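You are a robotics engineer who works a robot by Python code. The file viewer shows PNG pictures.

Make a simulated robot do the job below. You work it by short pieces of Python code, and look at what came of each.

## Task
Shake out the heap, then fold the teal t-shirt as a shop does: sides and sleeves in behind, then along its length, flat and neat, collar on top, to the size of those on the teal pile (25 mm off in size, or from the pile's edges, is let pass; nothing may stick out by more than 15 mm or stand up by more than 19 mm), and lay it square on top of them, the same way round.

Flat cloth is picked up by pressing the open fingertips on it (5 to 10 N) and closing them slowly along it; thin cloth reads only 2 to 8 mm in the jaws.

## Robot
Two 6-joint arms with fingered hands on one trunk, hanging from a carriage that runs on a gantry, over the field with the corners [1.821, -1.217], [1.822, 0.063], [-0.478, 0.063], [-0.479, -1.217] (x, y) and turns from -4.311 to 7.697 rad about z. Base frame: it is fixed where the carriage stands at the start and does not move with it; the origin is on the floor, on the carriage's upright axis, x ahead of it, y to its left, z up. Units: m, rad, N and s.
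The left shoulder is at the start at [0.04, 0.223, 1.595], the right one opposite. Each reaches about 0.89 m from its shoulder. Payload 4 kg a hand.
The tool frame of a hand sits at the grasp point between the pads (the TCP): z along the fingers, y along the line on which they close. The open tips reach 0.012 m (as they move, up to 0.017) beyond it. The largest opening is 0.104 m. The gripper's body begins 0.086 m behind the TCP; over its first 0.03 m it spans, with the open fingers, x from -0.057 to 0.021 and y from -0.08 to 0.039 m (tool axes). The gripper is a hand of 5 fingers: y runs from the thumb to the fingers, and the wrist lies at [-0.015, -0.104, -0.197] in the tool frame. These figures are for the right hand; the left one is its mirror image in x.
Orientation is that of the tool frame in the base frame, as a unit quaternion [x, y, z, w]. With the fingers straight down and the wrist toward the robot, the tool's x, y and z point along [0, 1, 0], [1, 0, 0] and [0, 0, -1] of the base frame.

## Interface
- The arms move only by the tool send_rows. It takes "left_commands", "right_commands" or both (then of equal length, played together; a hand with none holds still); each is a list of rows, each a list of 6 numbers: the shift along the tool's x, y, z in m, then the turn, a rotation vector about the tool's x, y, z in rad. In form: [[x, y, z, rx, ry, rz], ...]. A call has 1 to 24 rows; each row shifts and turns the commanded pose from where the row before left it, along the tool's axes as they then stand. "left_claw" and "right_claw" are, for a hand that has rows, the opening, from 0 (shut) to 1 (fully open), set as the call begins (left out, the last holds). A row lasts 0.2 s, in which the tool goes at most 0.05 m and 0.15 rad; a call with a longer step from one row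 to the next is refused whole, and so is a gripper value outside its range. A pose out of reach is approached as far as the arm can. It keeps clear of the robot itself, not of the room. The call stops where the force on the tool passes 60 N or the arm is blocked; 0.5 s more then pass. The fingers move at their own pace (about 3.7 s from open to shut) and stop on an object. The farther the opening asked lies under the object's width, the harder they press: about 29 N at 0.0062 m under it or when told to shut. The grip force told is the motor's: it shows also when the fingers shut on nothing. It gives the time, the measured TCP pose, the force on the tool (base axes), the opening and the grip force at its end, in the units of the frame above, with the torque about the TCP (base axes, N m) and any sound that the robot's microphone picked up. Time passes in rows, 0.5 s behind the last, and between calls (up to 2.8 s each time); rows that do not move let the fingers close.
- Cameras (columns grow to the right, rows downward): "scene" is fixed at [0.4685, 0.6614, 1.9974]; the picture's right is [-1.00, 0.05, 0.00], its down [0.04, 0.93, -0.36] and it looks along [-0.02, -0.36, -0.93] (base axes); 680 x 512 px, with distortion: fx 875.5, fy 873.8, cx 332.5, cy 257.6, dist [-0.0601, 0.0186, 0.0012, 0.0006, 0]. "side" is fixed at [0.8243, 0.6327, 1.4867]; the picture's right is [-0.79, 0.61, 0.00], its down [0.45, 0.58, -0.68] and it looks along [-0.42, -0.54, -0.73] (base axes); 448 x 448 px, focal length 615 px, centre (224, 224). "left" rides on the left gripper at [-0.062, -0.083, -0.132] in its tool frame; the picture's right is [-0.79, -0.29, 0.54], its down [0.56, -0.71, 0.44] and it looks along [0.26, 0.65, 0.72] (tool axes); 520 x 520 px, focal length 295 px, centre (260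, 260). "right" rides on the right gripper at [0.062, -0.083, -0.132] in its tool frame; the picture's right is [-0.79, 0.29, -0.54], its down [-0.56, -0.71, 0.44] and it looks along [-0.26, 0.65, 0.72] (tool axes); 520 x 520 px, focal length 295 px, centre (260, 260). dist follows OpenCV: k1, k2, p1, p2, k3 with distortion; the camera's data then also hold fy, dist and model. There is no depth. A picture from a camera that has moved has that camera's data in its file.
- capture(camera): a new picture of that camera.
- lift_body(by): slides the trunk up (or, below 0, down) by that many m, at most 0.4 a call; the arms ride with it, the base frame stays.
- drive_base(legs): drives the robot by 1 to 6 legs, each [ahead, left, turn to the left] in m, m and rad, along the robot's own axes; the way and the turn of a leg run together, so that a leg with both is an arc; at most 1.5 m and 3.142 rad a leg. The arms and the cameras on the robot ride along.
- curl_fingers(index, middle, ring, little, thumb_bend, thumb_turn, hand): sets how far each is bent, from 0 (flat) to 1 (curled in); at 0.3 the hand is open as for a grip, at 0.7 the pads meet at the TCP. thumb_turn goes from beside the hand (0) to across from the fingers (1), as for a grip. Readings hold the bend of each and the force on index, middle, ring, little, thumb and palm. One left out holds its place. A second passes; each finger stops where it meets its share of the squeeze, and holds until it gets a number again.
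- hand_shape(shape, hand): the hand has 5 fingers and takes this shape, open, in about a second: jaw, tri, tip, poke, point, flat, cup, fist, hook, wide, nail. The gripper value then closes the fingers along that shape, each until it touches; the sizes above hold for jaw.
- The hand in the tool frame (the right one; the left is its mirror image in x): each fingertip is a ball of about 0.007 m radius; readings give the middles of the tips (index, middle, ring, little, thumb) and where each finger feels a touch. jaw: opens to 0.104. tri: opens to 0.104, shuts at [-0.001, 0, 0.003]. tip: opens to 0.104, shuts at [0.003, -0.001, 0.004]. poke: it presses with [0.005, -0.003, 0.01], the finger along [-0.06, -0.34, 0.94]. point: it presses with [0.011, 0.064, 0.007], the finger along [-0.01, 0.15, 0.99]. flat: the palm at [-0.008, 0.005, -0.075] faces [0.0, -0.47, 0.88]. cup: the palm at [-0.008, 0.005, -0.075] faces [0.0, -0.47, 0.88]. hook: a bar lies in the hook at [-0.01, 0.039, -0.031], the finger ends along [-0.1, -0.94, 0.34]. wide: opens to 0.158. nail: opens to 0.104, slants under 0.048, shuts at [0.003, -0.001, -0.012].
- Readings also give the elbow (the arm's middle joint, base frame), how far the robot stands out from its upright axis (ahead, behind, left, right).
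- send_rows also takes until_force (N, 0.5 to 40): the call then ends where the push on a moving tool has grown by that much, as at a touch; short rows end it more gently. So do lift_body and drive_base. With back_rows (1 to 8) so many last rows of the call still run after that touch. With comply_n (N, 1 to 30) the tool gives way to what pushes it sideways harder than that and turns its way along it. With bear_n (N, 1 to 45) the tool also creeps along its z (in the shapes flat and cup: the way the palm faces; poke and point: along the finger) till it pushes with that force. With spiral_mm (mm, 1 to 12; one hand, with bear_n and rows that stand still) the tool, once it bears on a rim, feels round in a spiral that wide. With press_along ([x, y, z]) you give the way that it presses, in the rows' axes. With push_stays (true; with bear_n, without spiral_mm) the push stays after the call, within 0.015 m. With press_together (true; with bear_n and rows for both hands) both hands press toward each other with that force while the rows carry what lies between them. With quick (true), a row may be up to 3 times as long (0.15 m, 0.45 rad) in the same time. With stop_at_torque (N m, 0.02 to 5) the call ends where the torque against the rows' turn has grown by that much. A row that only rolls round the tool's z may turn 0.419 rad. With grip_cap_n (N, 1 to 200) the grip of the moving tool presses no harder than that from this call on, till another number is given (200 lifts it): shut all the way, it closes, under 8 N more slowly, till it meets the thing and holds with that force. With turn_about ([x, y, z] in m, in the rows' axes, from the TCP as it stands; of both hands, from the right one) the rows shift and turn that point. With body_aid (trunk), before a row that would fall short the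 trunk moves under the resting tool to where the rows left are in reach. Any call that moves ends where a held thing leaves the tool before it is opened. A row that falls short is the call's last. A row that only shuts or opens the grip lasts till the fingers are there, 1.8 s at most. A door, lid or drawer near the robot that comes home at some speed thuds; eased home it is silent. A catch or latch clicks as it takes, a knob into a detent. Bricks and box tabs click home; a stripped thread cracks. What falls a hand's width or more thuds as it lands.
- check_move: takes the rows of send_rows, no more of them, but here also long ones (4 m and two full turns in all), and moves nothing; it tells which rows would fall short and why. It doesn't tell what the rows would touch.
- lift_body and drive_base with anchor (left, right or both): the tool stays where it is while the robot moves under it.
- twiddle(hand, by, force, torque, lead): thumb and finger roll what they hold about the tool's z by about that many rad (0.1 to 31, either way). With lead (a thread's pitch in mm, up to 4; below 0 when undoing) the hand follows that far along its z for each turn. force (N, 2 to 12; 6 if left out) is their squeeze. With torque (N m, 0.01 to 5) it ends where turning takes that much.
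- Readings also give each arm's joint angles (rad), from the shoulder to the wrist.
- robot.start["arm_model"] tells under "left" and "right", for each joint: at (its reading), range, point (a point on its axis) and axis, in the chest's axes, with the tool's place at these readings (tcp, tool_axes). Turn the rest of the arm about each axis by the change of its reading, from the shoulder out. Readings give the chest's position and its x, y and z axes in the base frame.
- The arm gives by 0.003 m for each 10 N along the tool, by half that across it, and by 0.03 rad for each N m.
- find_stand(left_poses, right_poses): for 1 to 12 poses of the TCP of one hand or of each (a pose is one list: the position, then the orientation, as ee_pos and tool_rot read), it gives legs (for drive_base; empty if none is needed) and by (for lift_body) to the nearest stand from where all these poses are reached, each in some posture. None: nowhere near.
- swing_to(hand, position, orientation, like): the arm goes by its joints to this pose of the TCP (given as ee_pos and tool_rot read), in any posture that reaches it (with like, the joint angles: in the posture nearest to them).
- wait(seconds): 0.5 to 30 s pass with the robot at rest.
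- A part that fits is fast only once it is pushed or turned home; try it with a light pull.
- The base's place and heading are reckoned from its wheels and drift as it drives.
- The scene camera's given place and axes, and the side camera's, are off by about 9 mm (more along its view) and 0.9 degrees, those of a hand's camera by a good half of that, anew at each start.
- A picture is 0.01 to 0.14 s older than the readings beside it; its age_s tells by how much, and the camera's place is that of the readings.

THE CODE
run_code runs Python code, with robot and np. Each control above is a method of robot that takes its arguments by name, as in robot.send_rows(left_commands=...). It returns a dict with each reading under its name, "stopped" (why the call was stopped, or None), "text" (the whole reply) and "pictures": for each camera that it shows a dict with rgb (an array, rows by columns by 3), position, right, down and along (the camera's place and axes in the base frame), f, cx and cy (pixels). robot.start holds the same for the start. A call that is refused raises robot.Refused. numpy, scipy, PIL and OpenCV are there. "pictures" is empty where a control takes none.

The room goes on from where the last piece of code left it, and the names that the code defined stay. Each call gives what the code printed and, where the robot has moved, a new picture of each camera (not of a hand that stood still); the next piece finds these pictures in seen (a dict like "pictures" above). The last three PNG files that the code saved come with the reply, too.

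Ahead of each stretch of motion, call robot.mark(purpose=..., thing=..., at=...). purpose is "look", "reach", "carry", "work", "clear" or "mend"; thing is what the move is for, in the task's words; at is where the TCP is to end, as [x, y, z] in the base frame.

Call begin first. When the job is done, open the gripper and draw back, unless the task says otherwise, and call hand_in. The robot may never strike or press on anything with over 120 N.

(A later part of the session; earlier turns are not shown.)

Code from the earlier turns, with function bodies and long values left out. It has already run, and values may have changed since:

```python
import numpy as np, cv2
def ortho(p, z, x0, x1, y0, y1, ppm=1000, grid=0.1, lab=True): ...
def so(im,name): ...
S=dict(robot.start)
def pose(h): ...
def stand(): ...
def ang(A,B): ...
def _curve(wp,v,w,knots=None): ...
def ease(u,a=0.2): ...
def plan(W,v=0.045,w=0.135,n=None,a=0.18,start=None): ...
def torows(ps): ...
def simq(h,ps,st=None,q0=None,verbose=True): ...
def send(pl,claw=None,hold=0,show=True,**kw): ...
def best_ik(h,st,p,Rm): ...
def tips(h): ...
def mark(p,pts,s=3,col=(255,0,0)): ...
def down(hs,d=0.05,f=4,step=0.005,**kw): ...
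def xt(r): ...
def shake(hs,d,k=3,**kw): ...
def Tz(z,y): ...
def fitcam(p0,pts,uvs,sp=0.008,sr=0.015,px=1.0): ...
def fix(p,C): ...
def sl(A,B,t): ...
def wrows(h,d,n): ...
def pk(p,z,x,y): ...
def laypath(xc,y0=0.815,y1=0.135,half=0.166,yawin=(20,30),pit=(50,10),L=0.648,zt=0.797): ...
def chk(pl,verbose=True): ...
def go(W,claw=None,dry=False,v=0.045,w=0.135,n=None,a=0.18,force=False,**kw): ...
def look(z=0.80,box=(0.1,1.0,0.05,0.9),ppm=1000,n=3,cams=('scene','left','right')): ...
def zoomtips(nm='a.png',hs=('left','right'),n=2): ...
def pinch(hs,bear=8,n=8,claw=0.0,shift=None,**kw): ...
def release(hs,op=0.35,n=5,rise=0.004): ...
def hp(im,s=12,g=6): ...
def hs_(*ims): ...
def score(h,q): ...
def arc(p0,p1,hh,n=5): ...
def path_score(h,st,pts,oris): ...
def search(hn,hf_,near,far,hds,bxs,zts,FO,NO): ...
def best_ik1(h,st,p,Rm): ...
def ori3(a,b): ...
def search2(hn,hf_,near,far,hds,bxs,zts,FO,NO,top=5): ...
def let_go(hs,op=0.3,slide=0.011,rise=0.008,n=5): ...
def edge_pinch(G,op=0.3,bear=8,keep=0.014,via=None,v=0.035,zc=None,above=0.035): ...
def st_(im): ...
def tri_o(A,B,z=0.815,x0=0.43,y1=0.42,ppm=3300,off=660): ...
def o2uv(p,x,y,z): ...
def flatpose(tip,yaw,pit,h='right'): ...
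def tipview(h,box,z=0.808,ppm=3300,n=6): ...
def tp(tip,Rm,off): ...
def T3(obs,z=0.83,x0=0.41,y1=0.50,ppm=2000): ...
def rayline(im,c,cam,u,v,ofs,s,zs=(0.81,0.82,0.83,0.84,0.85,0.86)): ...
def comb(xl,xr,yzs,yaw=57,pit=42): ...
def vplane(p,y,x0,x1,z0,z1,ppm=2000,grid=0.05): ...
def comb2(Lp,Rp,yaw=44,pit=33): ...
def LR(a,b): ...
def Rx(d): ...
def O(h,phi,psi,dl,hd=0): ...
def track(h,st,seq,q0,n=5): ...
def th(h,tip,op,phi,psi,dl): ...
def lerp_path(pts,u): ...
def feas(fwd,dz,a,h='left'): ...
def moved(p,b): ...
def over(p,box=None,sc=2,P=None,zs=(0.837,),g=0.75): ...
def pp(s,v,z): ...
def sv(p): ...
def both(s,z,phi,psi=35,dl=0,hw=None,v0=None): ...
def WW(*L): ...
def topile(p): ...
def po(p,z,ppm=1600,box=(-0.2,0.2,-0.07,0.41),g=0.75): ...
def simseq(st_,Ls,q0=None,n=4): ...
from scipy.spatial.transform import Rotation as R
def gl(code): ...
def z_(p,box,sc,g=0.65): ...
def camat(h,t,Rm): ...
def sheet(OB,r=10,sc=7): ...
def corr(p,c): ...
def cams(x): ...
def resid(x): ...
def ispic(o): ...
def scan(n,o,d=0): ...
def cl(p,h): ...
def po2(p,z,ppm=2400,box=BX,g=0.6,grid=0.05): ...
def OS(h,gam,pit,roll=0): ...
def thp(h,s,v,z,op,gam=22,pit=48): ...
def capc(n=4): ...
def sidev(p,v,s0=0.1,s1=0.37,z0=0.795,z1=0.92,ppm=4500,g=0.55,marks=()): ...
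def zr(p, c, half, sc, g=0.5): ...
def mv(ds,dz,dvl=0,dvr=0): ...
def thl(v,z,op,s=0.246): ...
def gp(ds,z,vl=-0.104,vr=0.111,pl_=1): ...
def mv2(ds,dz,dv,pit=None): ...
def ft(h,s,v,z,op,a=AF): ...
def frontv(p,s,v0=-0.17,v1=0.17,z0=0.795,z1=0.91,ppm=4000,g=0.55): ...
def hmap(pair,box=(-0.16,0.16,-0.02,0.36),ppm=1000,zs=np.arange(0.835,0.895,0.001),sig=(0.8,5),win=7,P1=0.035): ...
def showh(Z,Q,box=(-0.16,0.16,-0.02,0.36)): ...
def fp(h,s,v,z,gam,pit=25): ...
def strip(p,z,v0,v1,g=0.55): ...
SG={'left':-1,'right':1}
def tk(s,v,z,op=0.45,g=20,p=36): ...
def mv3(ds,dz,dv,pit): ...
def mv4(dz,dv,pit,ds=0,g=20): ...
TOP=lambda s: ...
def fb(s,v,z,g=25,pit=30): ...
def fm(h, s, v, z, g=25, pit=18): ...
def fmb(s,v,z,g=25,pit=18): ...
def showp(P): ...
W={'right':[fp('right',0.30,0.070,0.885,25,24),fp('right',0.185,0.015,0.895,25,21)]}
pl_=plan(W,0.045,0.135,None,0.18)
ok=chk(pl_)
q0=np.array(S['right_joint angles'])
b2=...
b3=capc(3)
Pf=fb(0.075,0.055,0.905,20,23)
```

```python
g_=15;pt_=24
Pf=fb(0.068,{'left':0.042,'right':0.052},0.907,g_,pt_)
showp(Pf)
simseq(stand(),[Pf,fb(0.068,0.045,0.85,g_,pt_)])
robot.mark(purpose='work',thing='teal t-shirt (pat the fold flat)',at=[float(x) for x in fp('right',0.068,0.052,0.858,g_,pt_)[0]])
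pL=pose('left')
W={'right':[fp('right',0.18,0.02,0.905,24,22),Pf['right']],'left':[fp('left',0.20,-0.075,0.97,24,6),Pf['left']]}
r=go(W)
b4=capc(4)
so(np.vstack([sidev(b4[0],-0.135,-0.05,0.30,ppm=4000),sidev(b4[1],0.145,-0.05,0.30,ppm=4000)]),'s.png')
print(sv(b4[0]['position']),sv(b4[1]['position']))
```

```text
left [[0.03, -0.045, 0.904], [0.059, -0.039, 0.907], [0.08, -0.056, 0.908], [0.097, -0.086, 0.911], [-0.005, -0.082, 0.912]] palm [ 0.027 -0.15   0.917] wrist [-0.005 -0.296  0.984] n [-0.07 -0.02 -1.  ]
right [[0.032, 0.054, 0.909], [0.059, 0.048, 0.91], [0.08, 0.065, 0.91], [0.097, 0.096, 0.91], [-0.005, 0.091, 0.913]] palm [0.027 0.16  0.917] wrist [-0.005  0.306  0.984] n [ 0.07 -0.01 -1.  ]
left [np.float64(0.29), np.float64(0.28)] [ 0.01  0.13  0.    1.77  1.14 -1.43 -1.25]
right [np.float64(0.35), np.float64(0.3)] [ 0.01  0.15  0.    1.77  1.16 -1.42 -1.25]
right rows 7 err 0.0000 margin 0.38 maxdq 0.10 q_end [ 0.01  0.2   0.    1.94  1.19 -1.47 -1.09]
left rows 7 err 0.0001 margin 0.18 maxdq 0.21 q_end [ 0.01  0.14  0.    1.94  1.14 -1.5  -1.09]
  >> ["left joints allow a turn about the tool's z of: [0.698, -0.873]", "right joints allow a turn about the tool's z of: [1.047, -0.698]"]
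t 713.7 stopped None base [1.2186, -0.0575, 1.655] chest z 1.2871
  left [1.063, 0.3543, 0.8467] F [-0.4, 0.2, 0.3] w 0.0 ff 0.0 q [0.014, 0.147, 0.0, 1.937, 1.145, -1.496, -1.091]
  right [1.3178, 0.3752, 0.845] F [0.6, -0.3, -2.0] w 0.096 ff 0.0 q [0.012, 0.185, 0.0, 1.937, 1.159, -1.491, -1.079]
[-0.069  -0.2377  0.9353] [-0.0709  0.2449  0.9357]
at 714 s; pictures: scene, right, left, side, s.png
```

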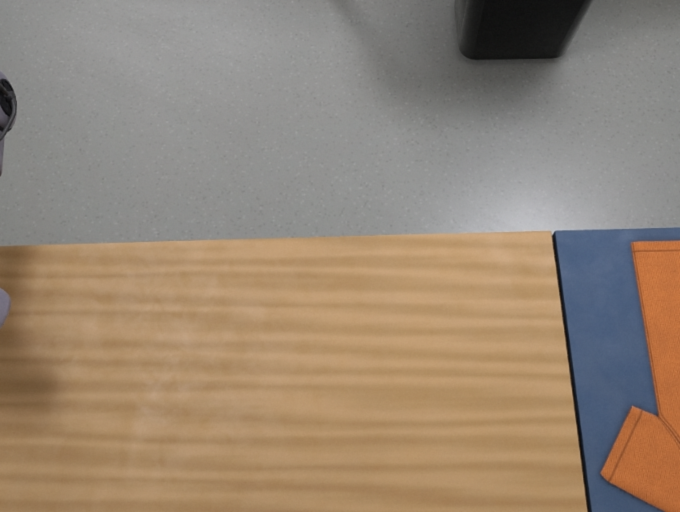

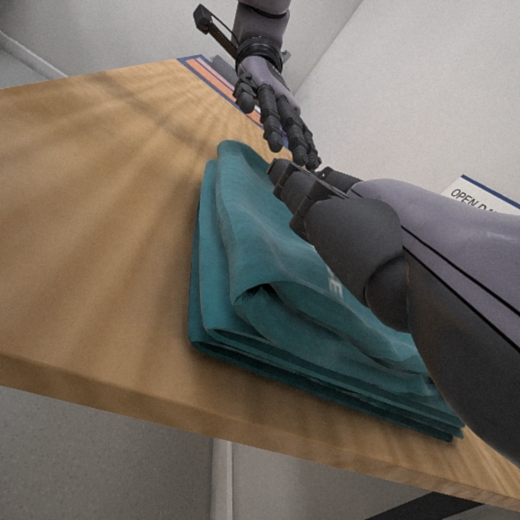

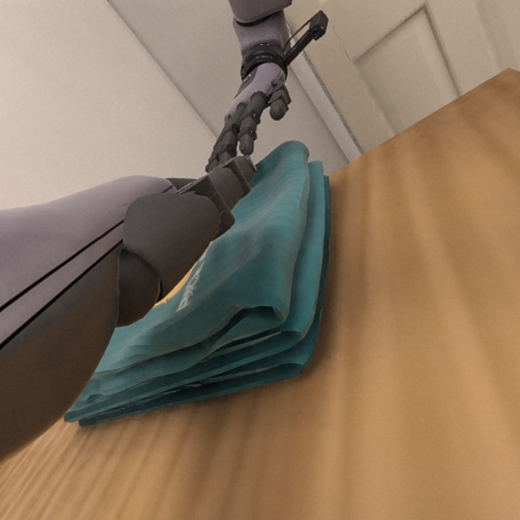

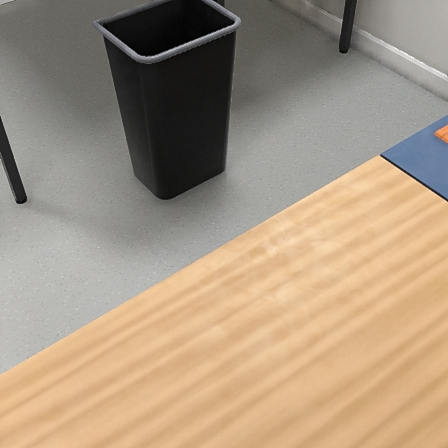

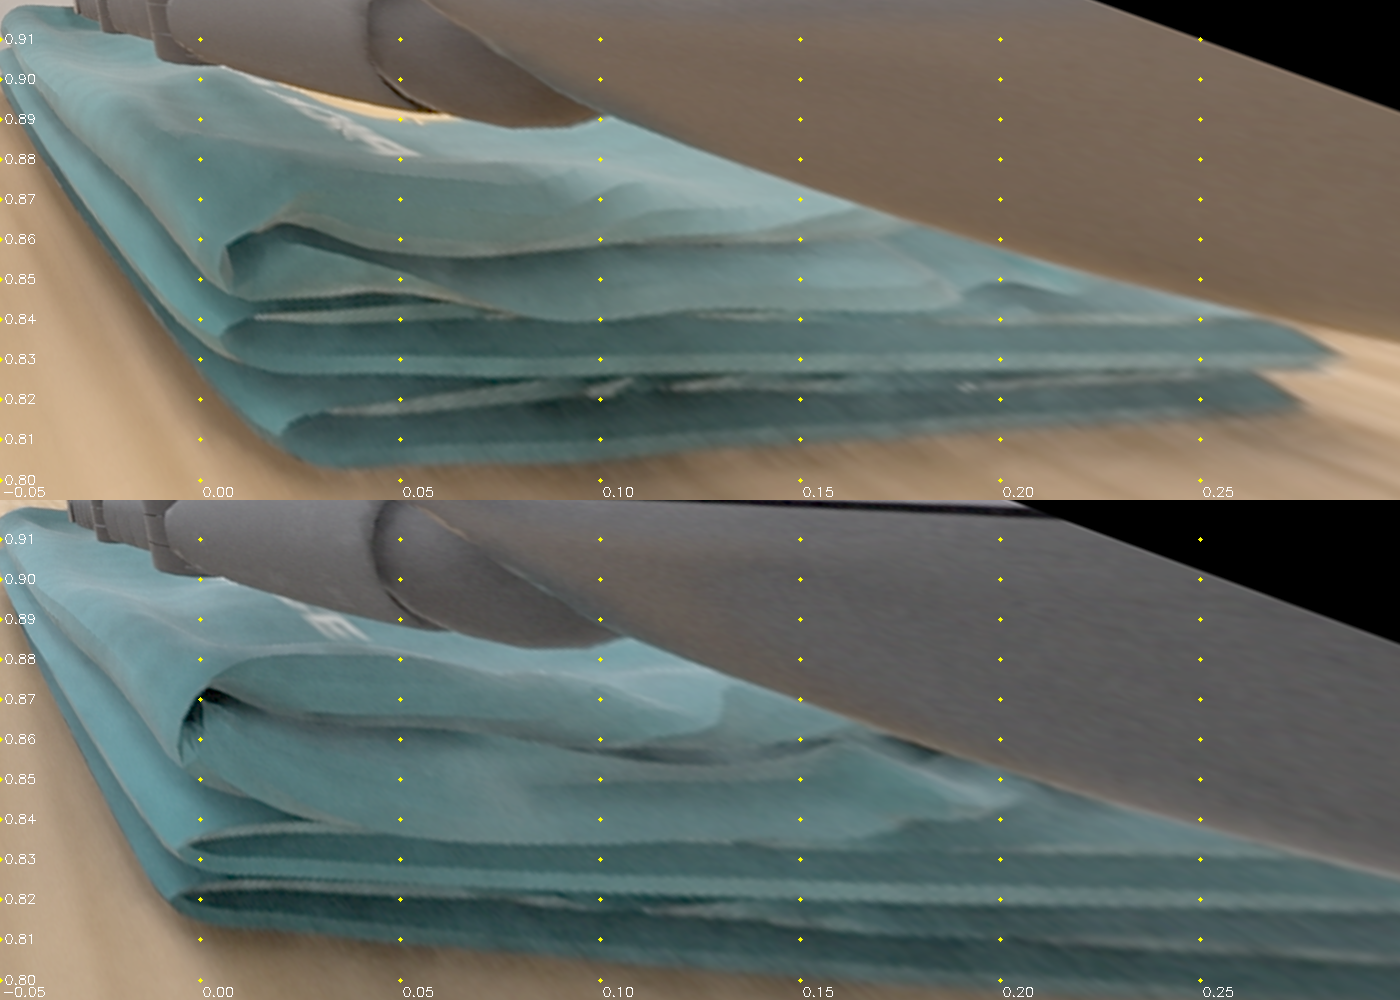

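```python
r=down(['left','right'],0.06,f=10,step=0.004)
for h in SG: print(np.round([sv(x) for x in tips(h)],3), S[h+'_contact_force'], S[h+'_finger forces'])
b5=capc(4)
so(np.vstack([sidev(b5[0],-0.135,-0.05,0.30,ppm=4000),sidev(b5[1],0.145,-0.05,0.30,ppm=4000)]),'s.png')
```

```text
t 717.5 stopped stopped in row 15 (right hand): the force on the tool changed by as much as was asked; the commanded pose now lies on the row's line, as far along as the tool got base [1.2186, -0.0575, 1.655] chest z 1.287
  left [1.0637, 0.3553, 0.7915] F [0.1, 0.3, 4.7] w 0.096 ff 0.1 q [0.007, 0.129, 0.0, 1.766, 1.161, -1.419, -1.26]
  right [1.3151, 0.3763, 0.7916] F [0.1, -0.9, 2.8] w 0.0 ff 0.0 q [0.01, 0.159, 0.0, 1.768, 1.169, -1.424, -1.241]
  >> ["stopped in row 15 (right hand): the force on the tool changed by as much as was asked; the commanded pose now lies on the row's line, as far along as the tool got"]
[[ 0.031 -0.044  0.857]
 [ 0.058 -0.039  0.855]
 [ 0.08  -0.055  0.855]
 [ 0.097 -0.087  0.855]
 [-0.005 -0.083  0.858]] [0.1, 0.3, 4.7] [0.0, 0.1, 0.1, 0.0, 0.1, 0.0]
[[ 0.032  0.05   0.853]
 [ 0.061  0.046  0.853]
 [ 0.081  0.062  0.853]
 [ 0.098  0.093  0.855]
 [-0.003  0.087  0.858]] [0.1, -0.9, 2.8] [0.1, 0.0, 0.1, 0.0, 0.1, 0.0]
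at 719 s; pictures: scene, right, left, side, s.png
```

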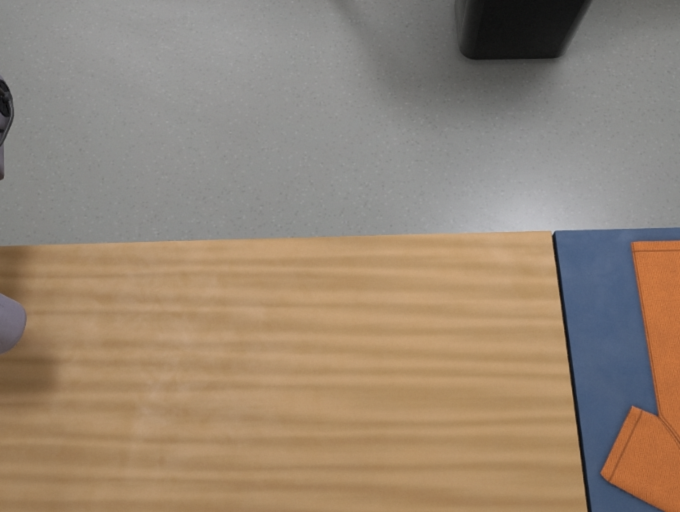

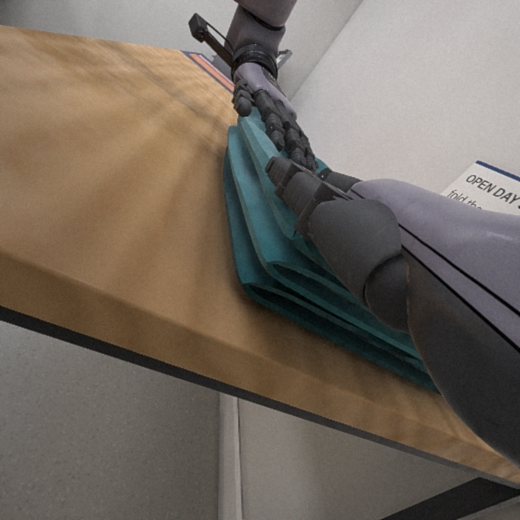

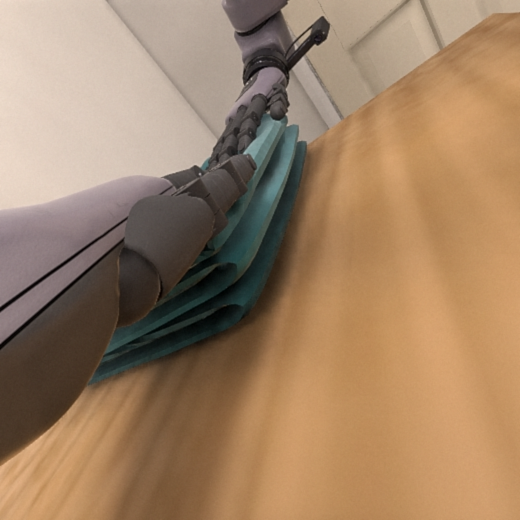

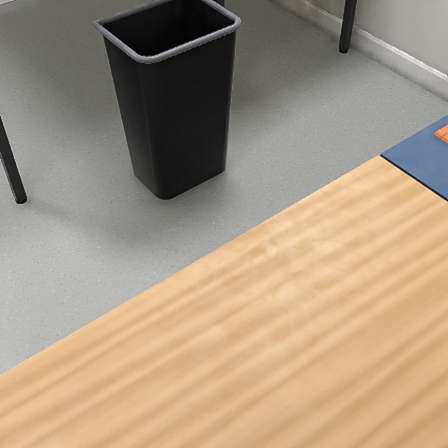

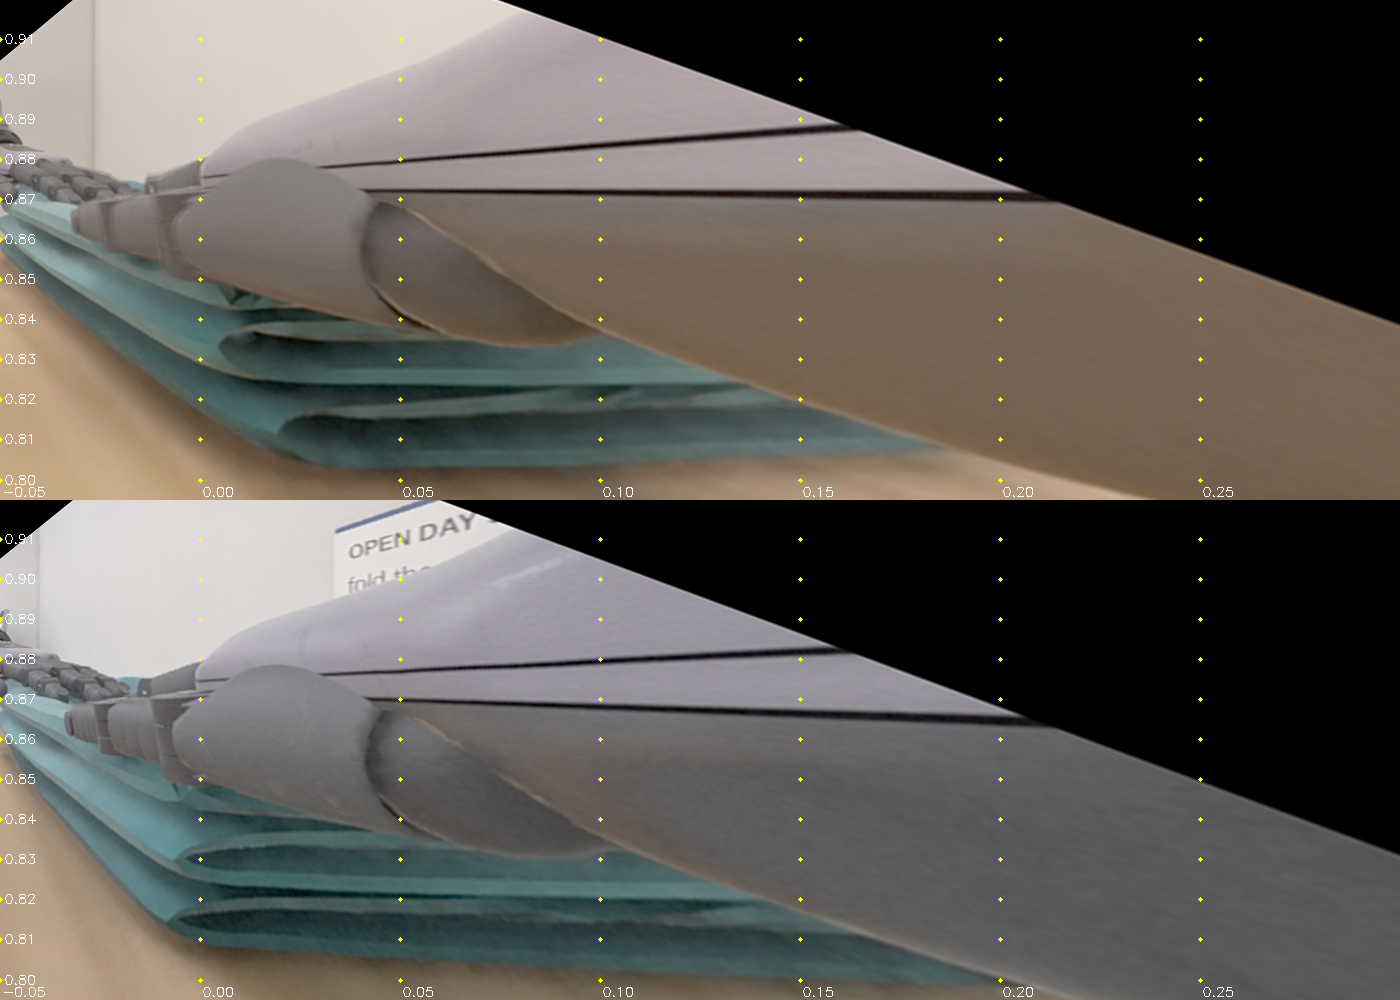

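```python
LOOK=both(0.125,1.0,118,44,hw=0.21,v0=0.005)
robot.mark(purpose='clear',thing='teal t-shirt',at=[float(x) for x in LOOK['right'][0]])
r=go(WW(fb(0.068,{'left':0.047,'right':0.057},0.91,g_,pt_-2)))
b6=capc(4)
so(np.vstack([sidev(b6[0],-0.135,-0.05,0.30,ppm=4000),sidev(b6[1],0.145,-0.05,0.30,ppm=4000)]),'s.png')
M_={h:(0.5*(pose(h)[0]+LOOK[h][0])+np.array([0,0,0.025]),R.from_matrix(np.stack([pose(h)[1],LOOK[h][1]])).mean().as_matrix()) for h in SG}
showp(M_);showp(LOOK)
pl_=go(WW(M_,LOOK),dry=True)
for h in SG:
    print(h,[round(float((p+np.array(S[h+'_fingertips'])@Rm.T)[:,2].min()),3) for p,Rm in pl_[h]])
    print(h,[round(float(min(abs(sv(x)[1]) for x in (p+np.array(S[h+'_fingertips'])@Rm.T))),3) for p,Rm in pl_[h]])
```

```text
left rows 2 err 0.0000 margin 0.48 maxdq 0.11 q_end [ 0.02  0.15  0.    1.97  1.11 -1.53 -1.06]
right rows 2 err 0.0000 margin 0.51 maxdq 0.10 q_end [ 0.01  0.21  0.    1.96  1.17 -1.5  -1.05]
  >> ["left joints allow a turn about the tool's z of: [0.698, -0.873]", "right joints allow a turn about the tool's z of: [1.047, -0.698]"]
t 719.8 stopped None base [1.2187, -0.0575, 1.655] chest z 1.287
  left [1.0573, 0.3527, 0.8515] F [-0.5, 0.3, 0.2] w 0.0 ff 0.1 q [0.021, 0.134, 0.0, 1.972, 1.08, -1.543, -1.049]
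  right [1.3257, 0.374, 0.8514] F [1.0, -0.5, -2.6] w 0.096 ff 0.1 q [0.016, 0.201, 0.0, 1.965, 1.147, -1.513, -1.045]
left [[0.154, -0.116, 0.986], [0.174, -0.126, 0.969], [0.178, -0.15, 0.957], [0.175, -0.185, 0.956], [0.113, -0.132, 1.016]] palm [ 0.1   -0.205  1.011] wrist [ 0.039 -0.326  1.103] n [ 0.21 -0.58 -0.78]
right [[0.153, 0.128, 0.987], [0.173, 0.137, 0.97], [0.178, 0.161, 0.959], [0.174, 0.196, 0.956], [0.113, 0.141, 1.016]] palm [0.1   0.216 1.011] wrist [0.039 0.337 1.103] n [-0.12 -0.61 -0.78]
left [[0.223, -0.212, 0.979], [0.222, -0.226, 0.955], [0.206, -0.245, 0.945], [0.184, -0.272, 0.949], [0.203, -0.211, 1.028]] palm [ 0.151 -0.265  1.039] wrist [ 0.092 -0.357  1.16 ] n [ 0.69 -0.65 -0.32]
right [[0.223, 0.222, 0.98], [0.222, 0.236, 0.956], [0.206, 0.256, 0.947], [0.183, 0.282, 0.95], [0.204, 0.221, 1.028]] palm [0.151 0.275 1.039] wrist [0.092 0.367 1.16 ] n [-0.57 -0.75 -0.32]
left rows 15 err 0.0002 margin 0.17 maxdq 0.18 q_end [ 0.46  0.29  0.    1.85  0.95 -1.84  0.85]
right rows 15 err 0.0002 margin 0.19 maxdq 0.18 q_end [ 0.45  0.35  0.    1.84  1.   -1.81  0.85]
left [0.906, 0.909, 0.917, 0.929, 0.939, 0.948, 0.953, 0.955, 0.956, 0.956, 0.956, 0.954, 0.952, 0.949, 0.946, 0.945]
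left [0.042, 0.044, 0.05, 0.061, 0.071, 0.083, 0.096, 0.109, 0.124, 0.139, 0.154, 0.17, 0.186, 0.2, 0.208, 0.211]
right [0.908, 0.911, 0.919, 0.931, 0.941, 0.948, 0.953, 0.956, 0.956, 0.957, 0.956, 0.955, 0.954, 0.95, 0.948, 0.947]
right [0.054, 0.056, 0.062, 0.072, 0.083, 0.095, 0.107, 0.121, 0.135, 0.15, 0.165, 0.181, 0.197, 0.21, 0.218, 0.221]
at 720 s; pictures: scene, right, left, side, s.png
```

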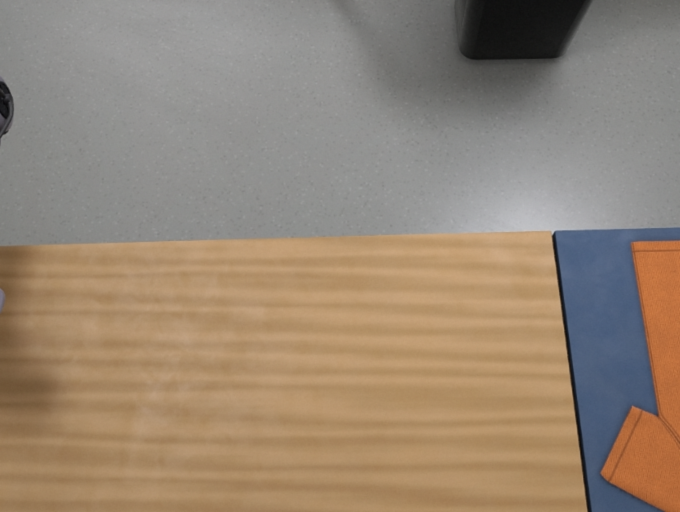

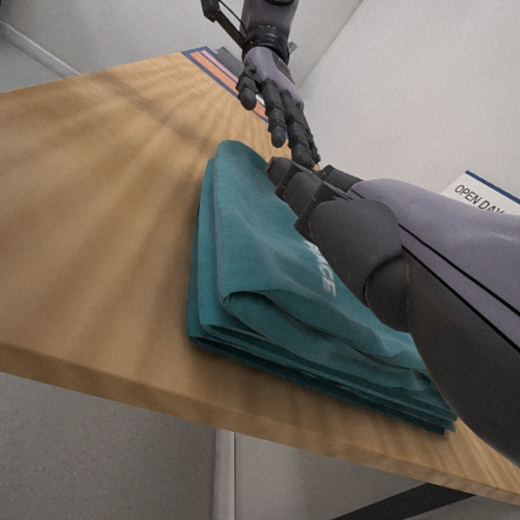

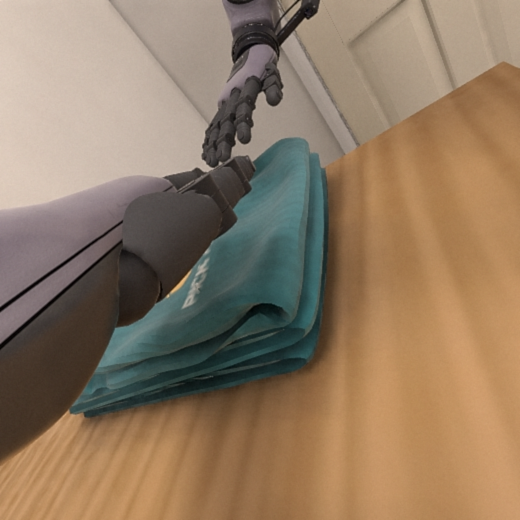

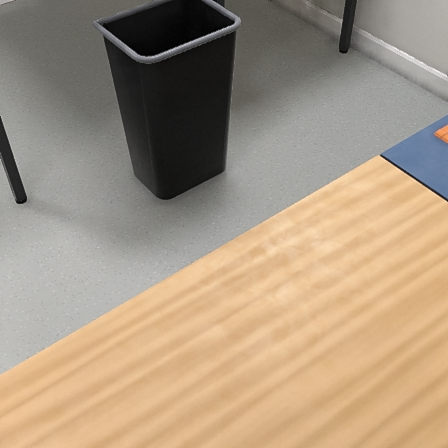

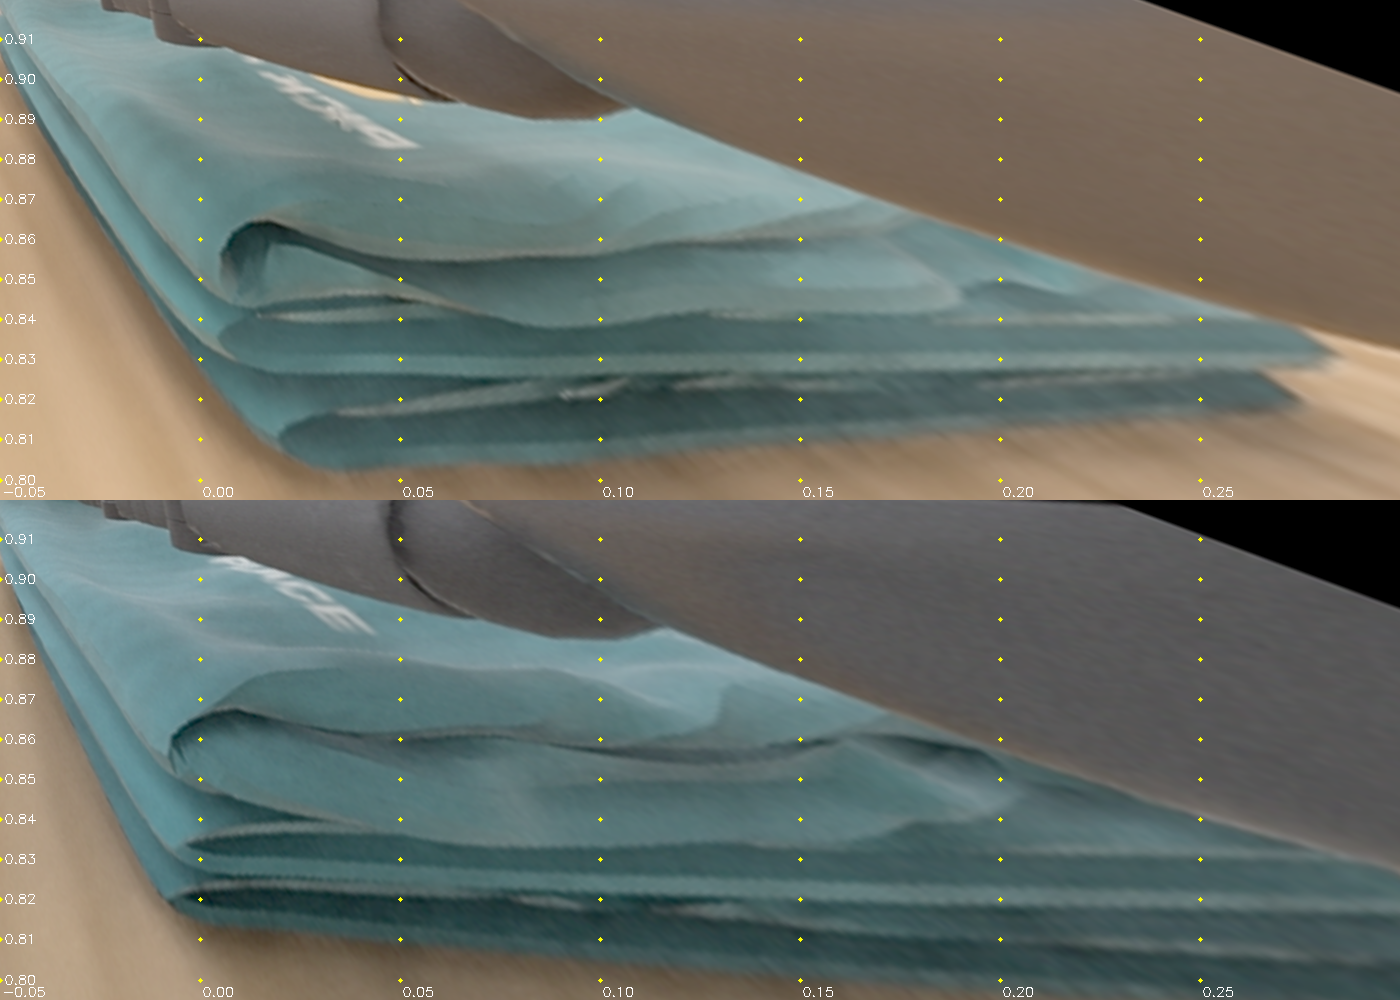

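```python
r=send(pl_,None)
a29=capc(8)
so(np.hstack([po2(a29[0],0.858,2000),po2(a29[1],0.858,2000)]),'o.png')
Z,Q=hmap(a29);so(showh(Z,Q),'h.png')
print(sv(a29[0]['position']),sv(a29[1]['position']))
```

```text
>> ["left joints allow a turn about the tool's z of: [1.745, -0.175]", "right joints allow a turn about the tool's z of: [0.175, -1.745]"]
t 723.3 stopped None base [1.2187, -0.0576, 1.655] chest z 1.287
  left [0.973, 0.4475, 0.9995] F [-0.3, -0.2, 0.2] w 0.0 ff 0.0 q [0.461, 0.291, 0.0, 1.841, 0.953, -1.836, 0.848]
  right [1.3925, 0.4816, 0.9992] F [1.0, -0.5, -3.4] w 0.096 ff 0.0 q [0.454, 0.342, 0.0, 1.833, 0.995, -1.817, 0.85]
[ 0.1145 -0.2609  1.1626] [0.1146 0.2683 1.1643]
at 723 s; pictures: scene, right, left, side, o.png, h.png
```

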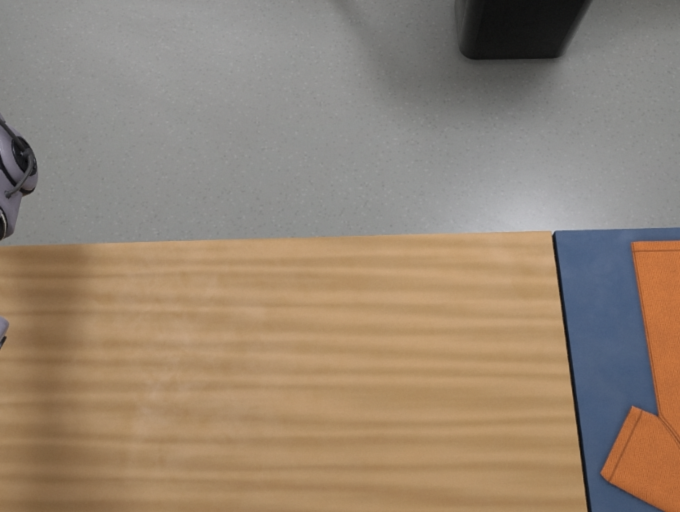

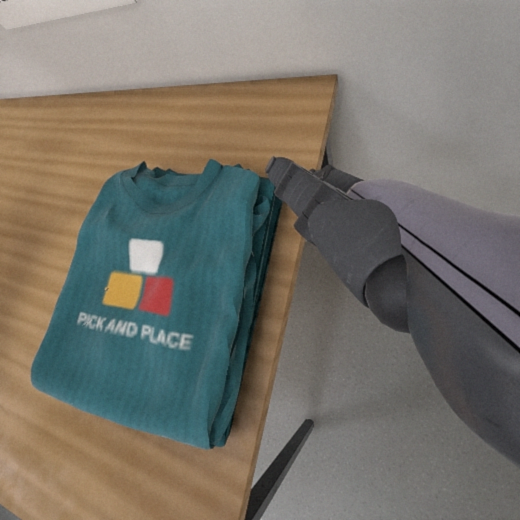

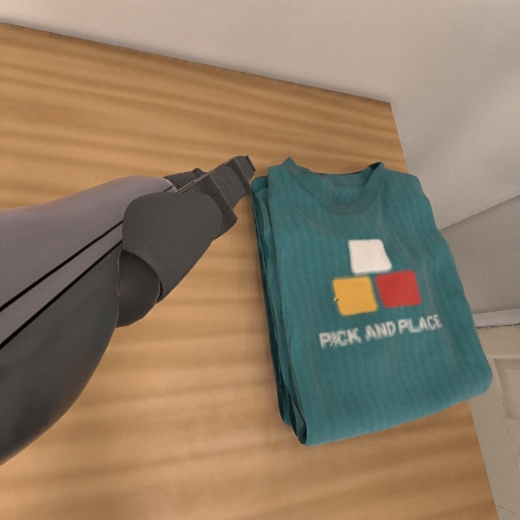

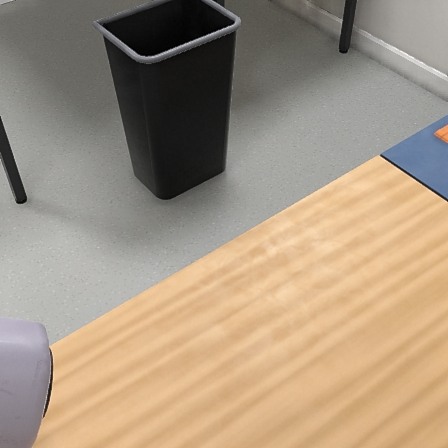

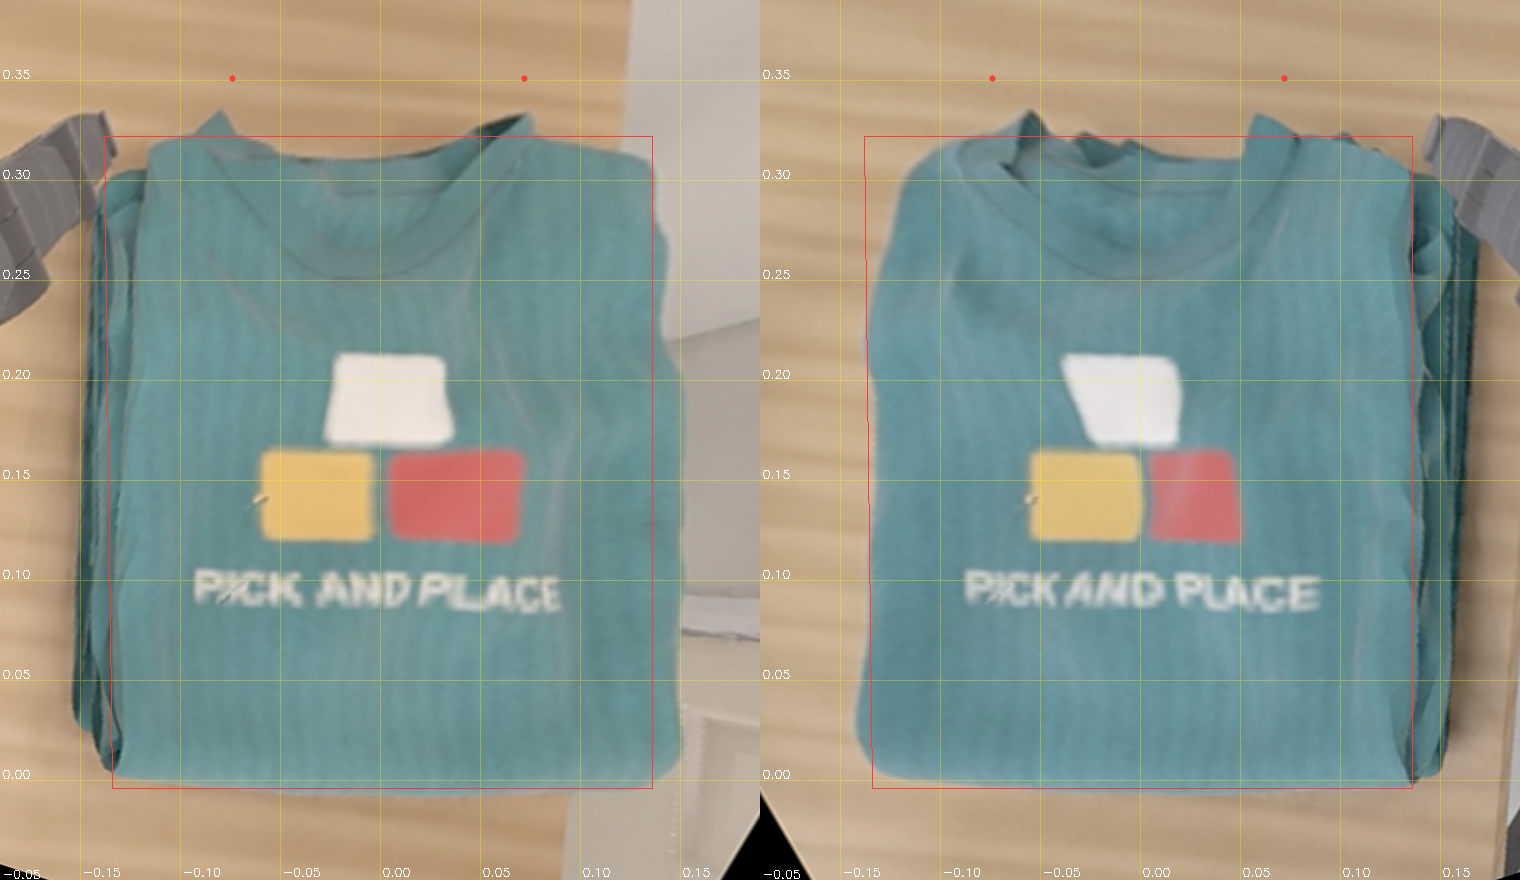

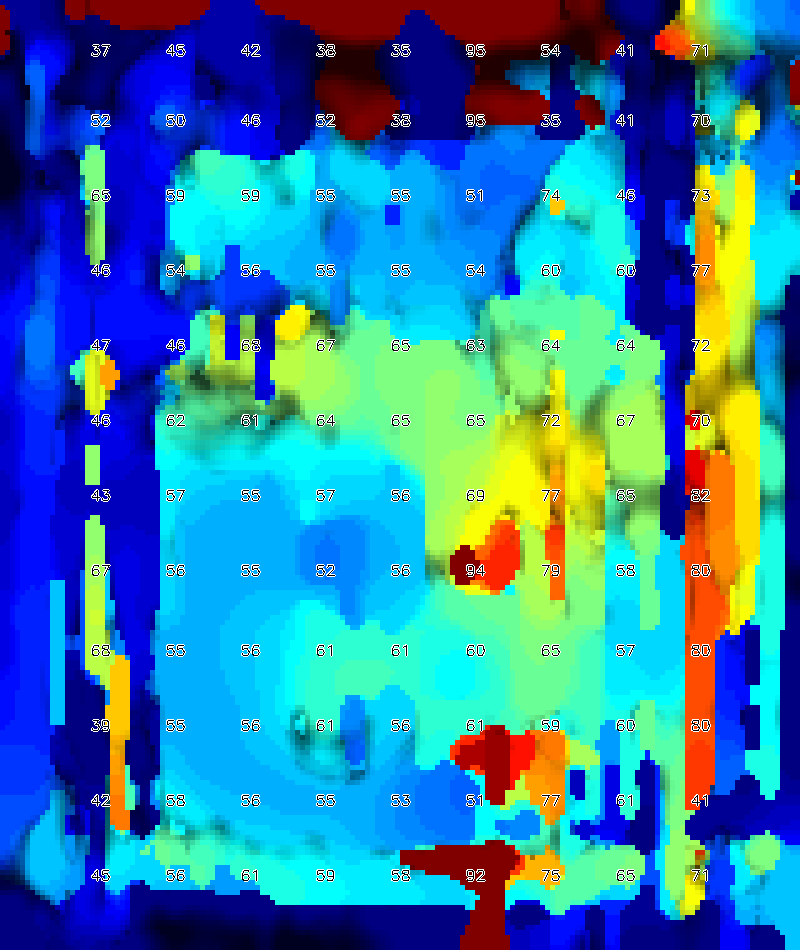

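```python
pl,pr=a29
so(np.hstack([strip(pl,0.837,-0.18,-0.10),strip(pl,0.852,-0.18,-0.10),strip(pr,0.852,0.10,0.18),strip(pr,0.837,0.10,0.18)]),'s.png')
so(np.hstack([z_(pl,(235,140,505,460),3),z_(pr,(20,140,290,460),3)]),'z.png')
# heights along the print's block edges, from the two hand cameras
def blk(p,z=0.858,ppm=4000,box=(-0.09,0.09,0.105,0.23)):
    q=topile(p);im=ortho(q,z,*box,ppm=ppm,grid=0).astype(float);return im
box=(-0.09,0.09,0.105,0.23);ims=[blk(p) for p in a29];cams=[sv(p['position']) for p in a29]
for s in np.arange(0.125,0.215,0.01):
    row=int((box[3]-s)*4000);E=[]
    for im in ims:
        g=im[row-4:row+5,:,0].mean(0);th=(np.percentile(g,15)+np.percentile(g,85))/2*0.85
        e=np.nonzero(np.diff((g>th).astype(int)))[0];E.append(box[0]+(e+1)/4000)
    if len(E[0])==len(E[1]):
        out=[]
        for a,b in zip(*E):
            t=(cams[1][1]-cams[0][1])/((a-cams[0][1])+(cams[1][1]-b));out.append((round(cams[0][1]+(a-cams[0][1])*t,3),round(cams[0][2]-(cams[0][2]-0.858)*t,4)))
        print(round(s,3),[(float(a),float(b)) for a,b in out])
```

```text
0.125 [(-0.058, 0.8557), (-0.001, 0.8563), (0.005, 0.859), (0.059, 0.868)]
0.135 [(-0.058, 0.8554), (-0.0, 0.8548), (0.005, 0.857), (0.059, 0.8687)]
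0.145 [(-0.058, 0.8552), (-0.001, 0.8549), (0.005, 0.857), (0.058, 0.87)]
0.155 [(-0.058, 0.8554), (-0.001, 0.856), (0.004, 0.8579), (0.058, 0.8715)]
0.175 [(-0.027, 0.8579), (0.028, 0.8676)]
0.185 [(-0.028, 0.8609), (0.027, 0.8663)]
0.195 [(-0.029, 0.8645), (0.026, 0.8648)]
0.205 [(-0.03, 0.8667), (0.025, 0.8661)]
at 723 s; pictures: s.png, z.png
```

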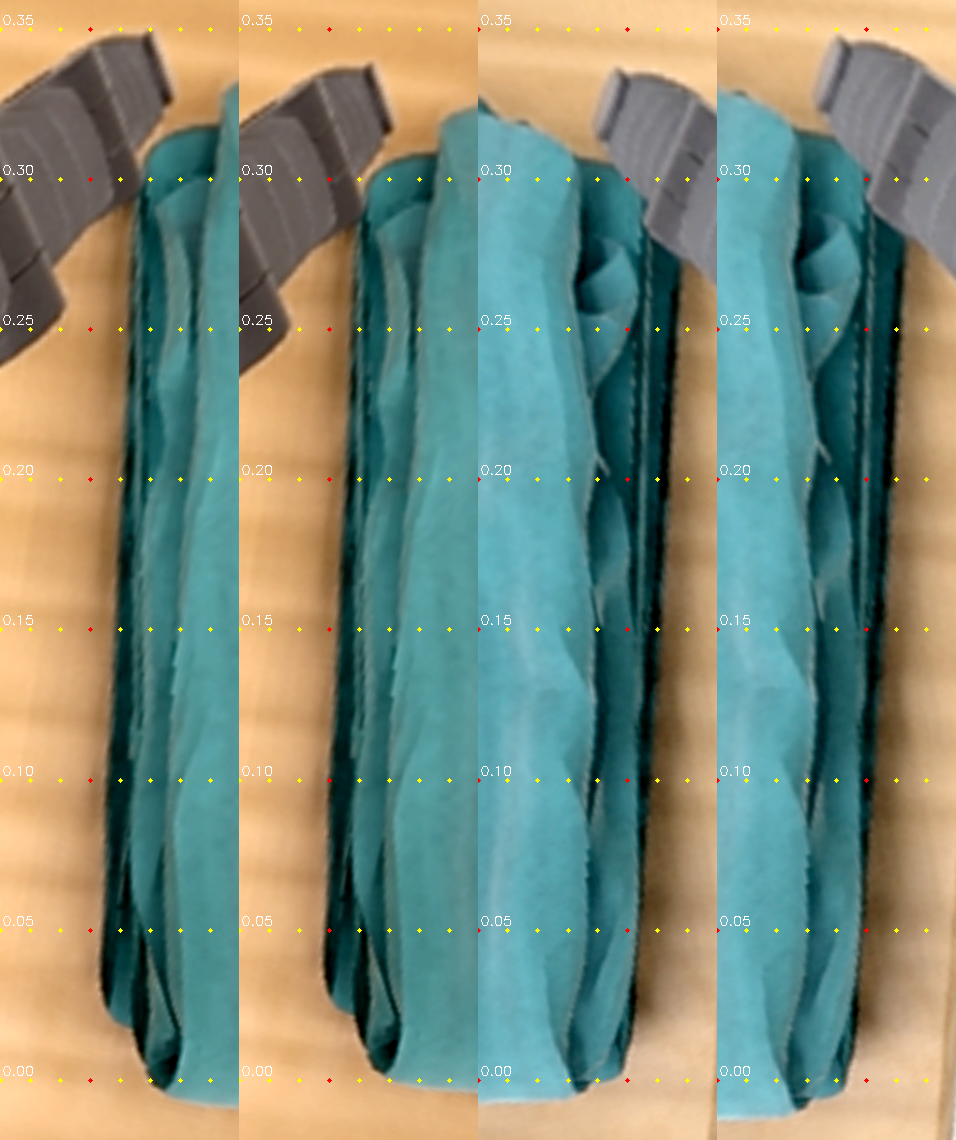

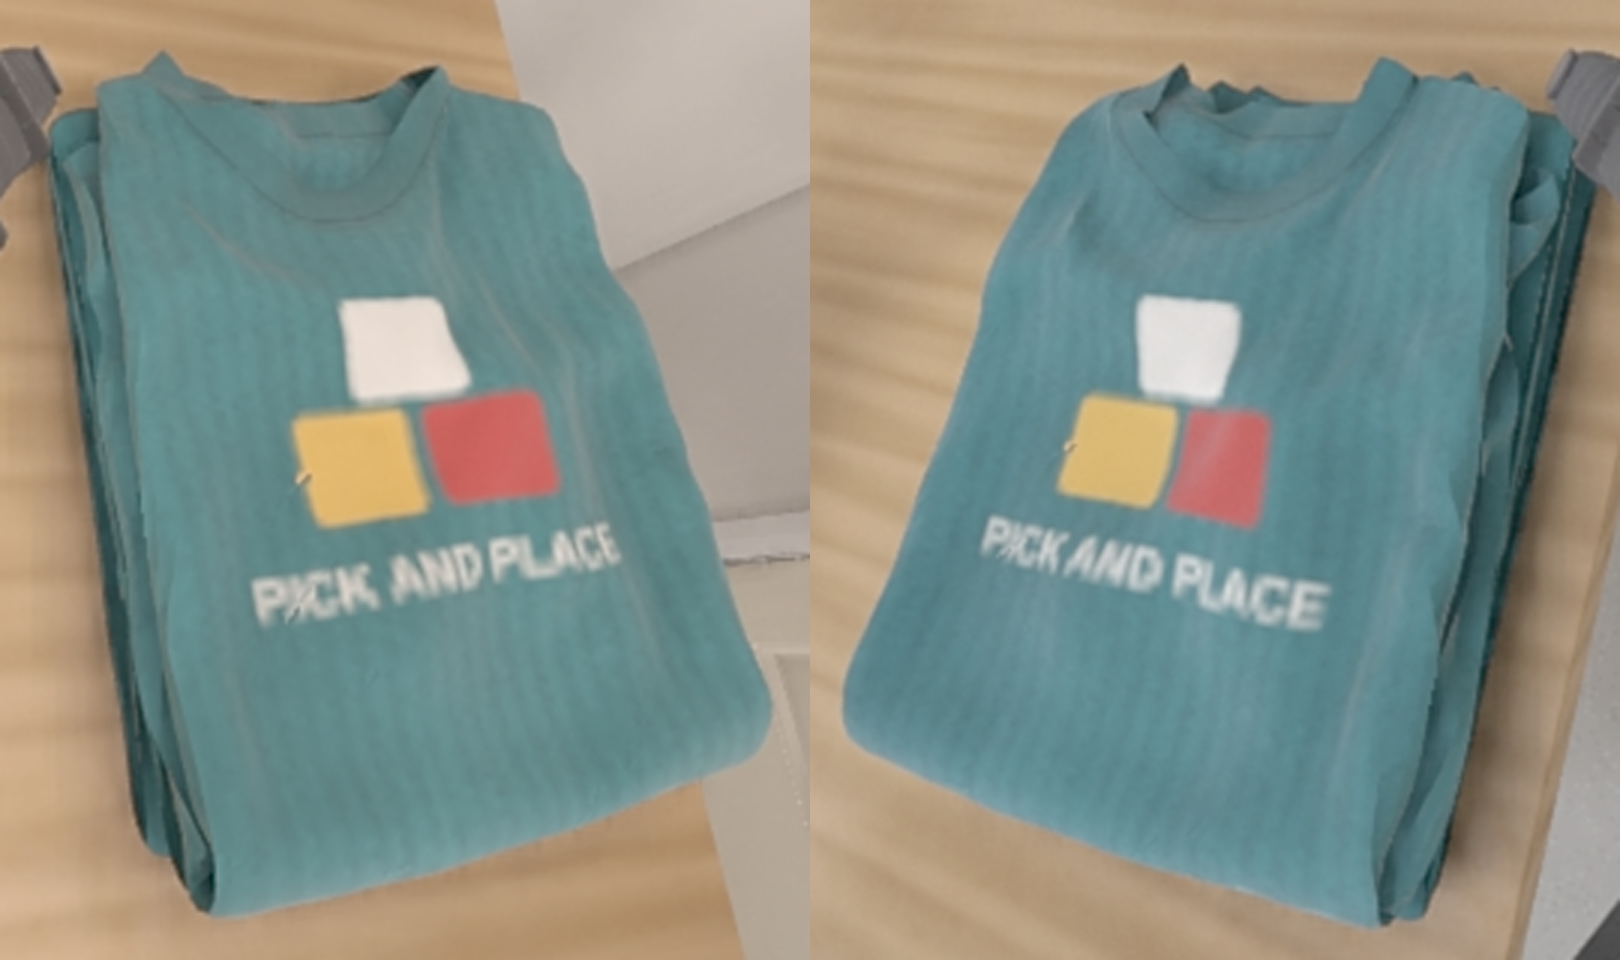

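```python
print(S['left_fingertips'],S['right_fingertips'])
s4={'left':0.307,'right':0.300};v4={'left':0.094,'right':0.108};v5={'left':0.107,'right':0.114}
for g,pt in((35,0),(45,0),(35,-8),(45,-8)):
    print(g,pt);simseq(stand(),[M_,fmb(s4,v4,0.89,g,pt),fmb(s4,v4,0.848,g,pt),fmb(s4,v5,0.848,g,pt)])
showp(fmb(s4,v4,0.85,35,-4))
pl_=go(WW(fmb(s4,v4,0.885,35,-4)),dry=True)
for h in SG:
    print(h,[round(float((p+np.array(S[h+'_fingertips'])@Rm.T)[:,2].min()),3) for p,Rm in pl_[h]])
    print(h,[round(float(min(abs(sv(x)[1]) for x in (p+np.array(S[h+'_fingertips'])@Rm.T))),3) for p,Rm in pl_[h]])
```

```text
[[-0.0154, 0.0965, -0.0242], [0.0101, 0.1067, -0.019], [0.0351, 0.0964, -0.0238], [0.0588, 0.0756, -0.036], [-0.0403, 0.0555, -0.0472]] [[0.0151, 0.0959, -0.025], [-0.0093, 0.1063, -0.0197], [-0.0348, 0.098, -0.0239], [-0.0587, 0.0751, -0.0359], [0.0403, 0.057, -0.0468]]
35 0
left [np.float64(0.37), np.float64(0.31), np.float64(0.31), np.float64(0.33)] [ 0.66  0.    0.    1.09  0.53 -1.37 -0.97]
right [np.float64(0.41), np.float64(0.35), np.float64(0.35), np.float64(0.36)] [ 0.63  0.03  0.    1.13  0.56 -1.39 -0.97]
45 0
left [np.float64(0.37), np.float64(0.07), np.float64(0.07), np.float64(0.1)] [ 0.55 -0.05  0.    1.25  0.4  -1.33 -0.77]
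right [np.float64(0.41), np.float64(0.11), np.float64(0.12), np.float64(0.13)] [ 0.53 -0.02  0.    1.29  0.43 -1.35 -0.77]
35 -8
left [np.float64(0.37), np.float64(0.26), np.float64(0.26), np.float64(0.29)] [ 0.72 -0.04  0.    1.04  0.37 -1.46 -0.92]
right [np.float64(0.41), np.float64(0.3), np.float64(0.3), np.float64(0.31)] [ 0.69 -0.02  0.    1.09  0.39 -1.48 -0.92]
45 -8
left [np.float64(0.37), np.float64(0.21), np.float64(0.21), np.float64(0.24)] [ 0.63 -0.09  0.    1.19  0.26 -1.44 -0.73]
right [np.float64(0.41), np.float64(0.25), np.float64(0.25), np.float64(0.27)] [ 0.6  -0.06  0.    1.23  0.29 -1.46 -0.73]
left [[0.28, -0.087, 0.856], [0.307, -0.094, 0.85], [0.322, -0.116, 0.856], [0.33, -0.146, 0.869], [0.238, -0.105, 0.882]] palm [ 0.249 -0.173  0.913] wrist [ 0.198 -0.259  1.042] n [-0.41 -0.34 -0.85]
right [[0.274, 0.102, 0.856], [0.3, 0.108, 0.85], [0.316, 0.129, 0.855], [0.323, 0.161, 0.868], [0.232, 0.118, 0.88]] palm [0.243 0.187 0.912] wrist [0.191 0.273 1.042] n [ 0.46 -0.27 -0.85]
left rows 13 err 0.0001 margin 0.16 maxdq 0.17 q_end [ 0.7  -0.05  0.    1.17  0.42 -1.51 -0.89]
right rows 13 err 0.0001 margin 0.18 maxdq 0.17 q_end [ 0.67 -0.    0.    1.21  0.46 -1.53 -0.89]
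left [0.946, 0.945, 0.943, 0.939, 0.935, 0.931, 0.927, 0.923, 0.917, 0.912, 0.903, 0.894, 0.887, 0.885]
left [0.211, 0.209, 0.201, 0.189, 0.176, 0.163, 0.151, 0.138, 0.126, 0.115, 0.104, 0.095, 0.089, 0.087]
right [0.945, 0.945, 0.942, 0.938, 0.935, 0.931, 0.927, 0.922, 0.917, 0.911, 0.904, 0.894, 0.887, 0.885]
right [0.221, 0.219, 0.211, 0.199, 0.187, 0.176, 0.164, 0.151, 0.14, 0.129, 0.118, 0.109, 0.104, 0.102]
at 723 s; pictures: scene, side
```

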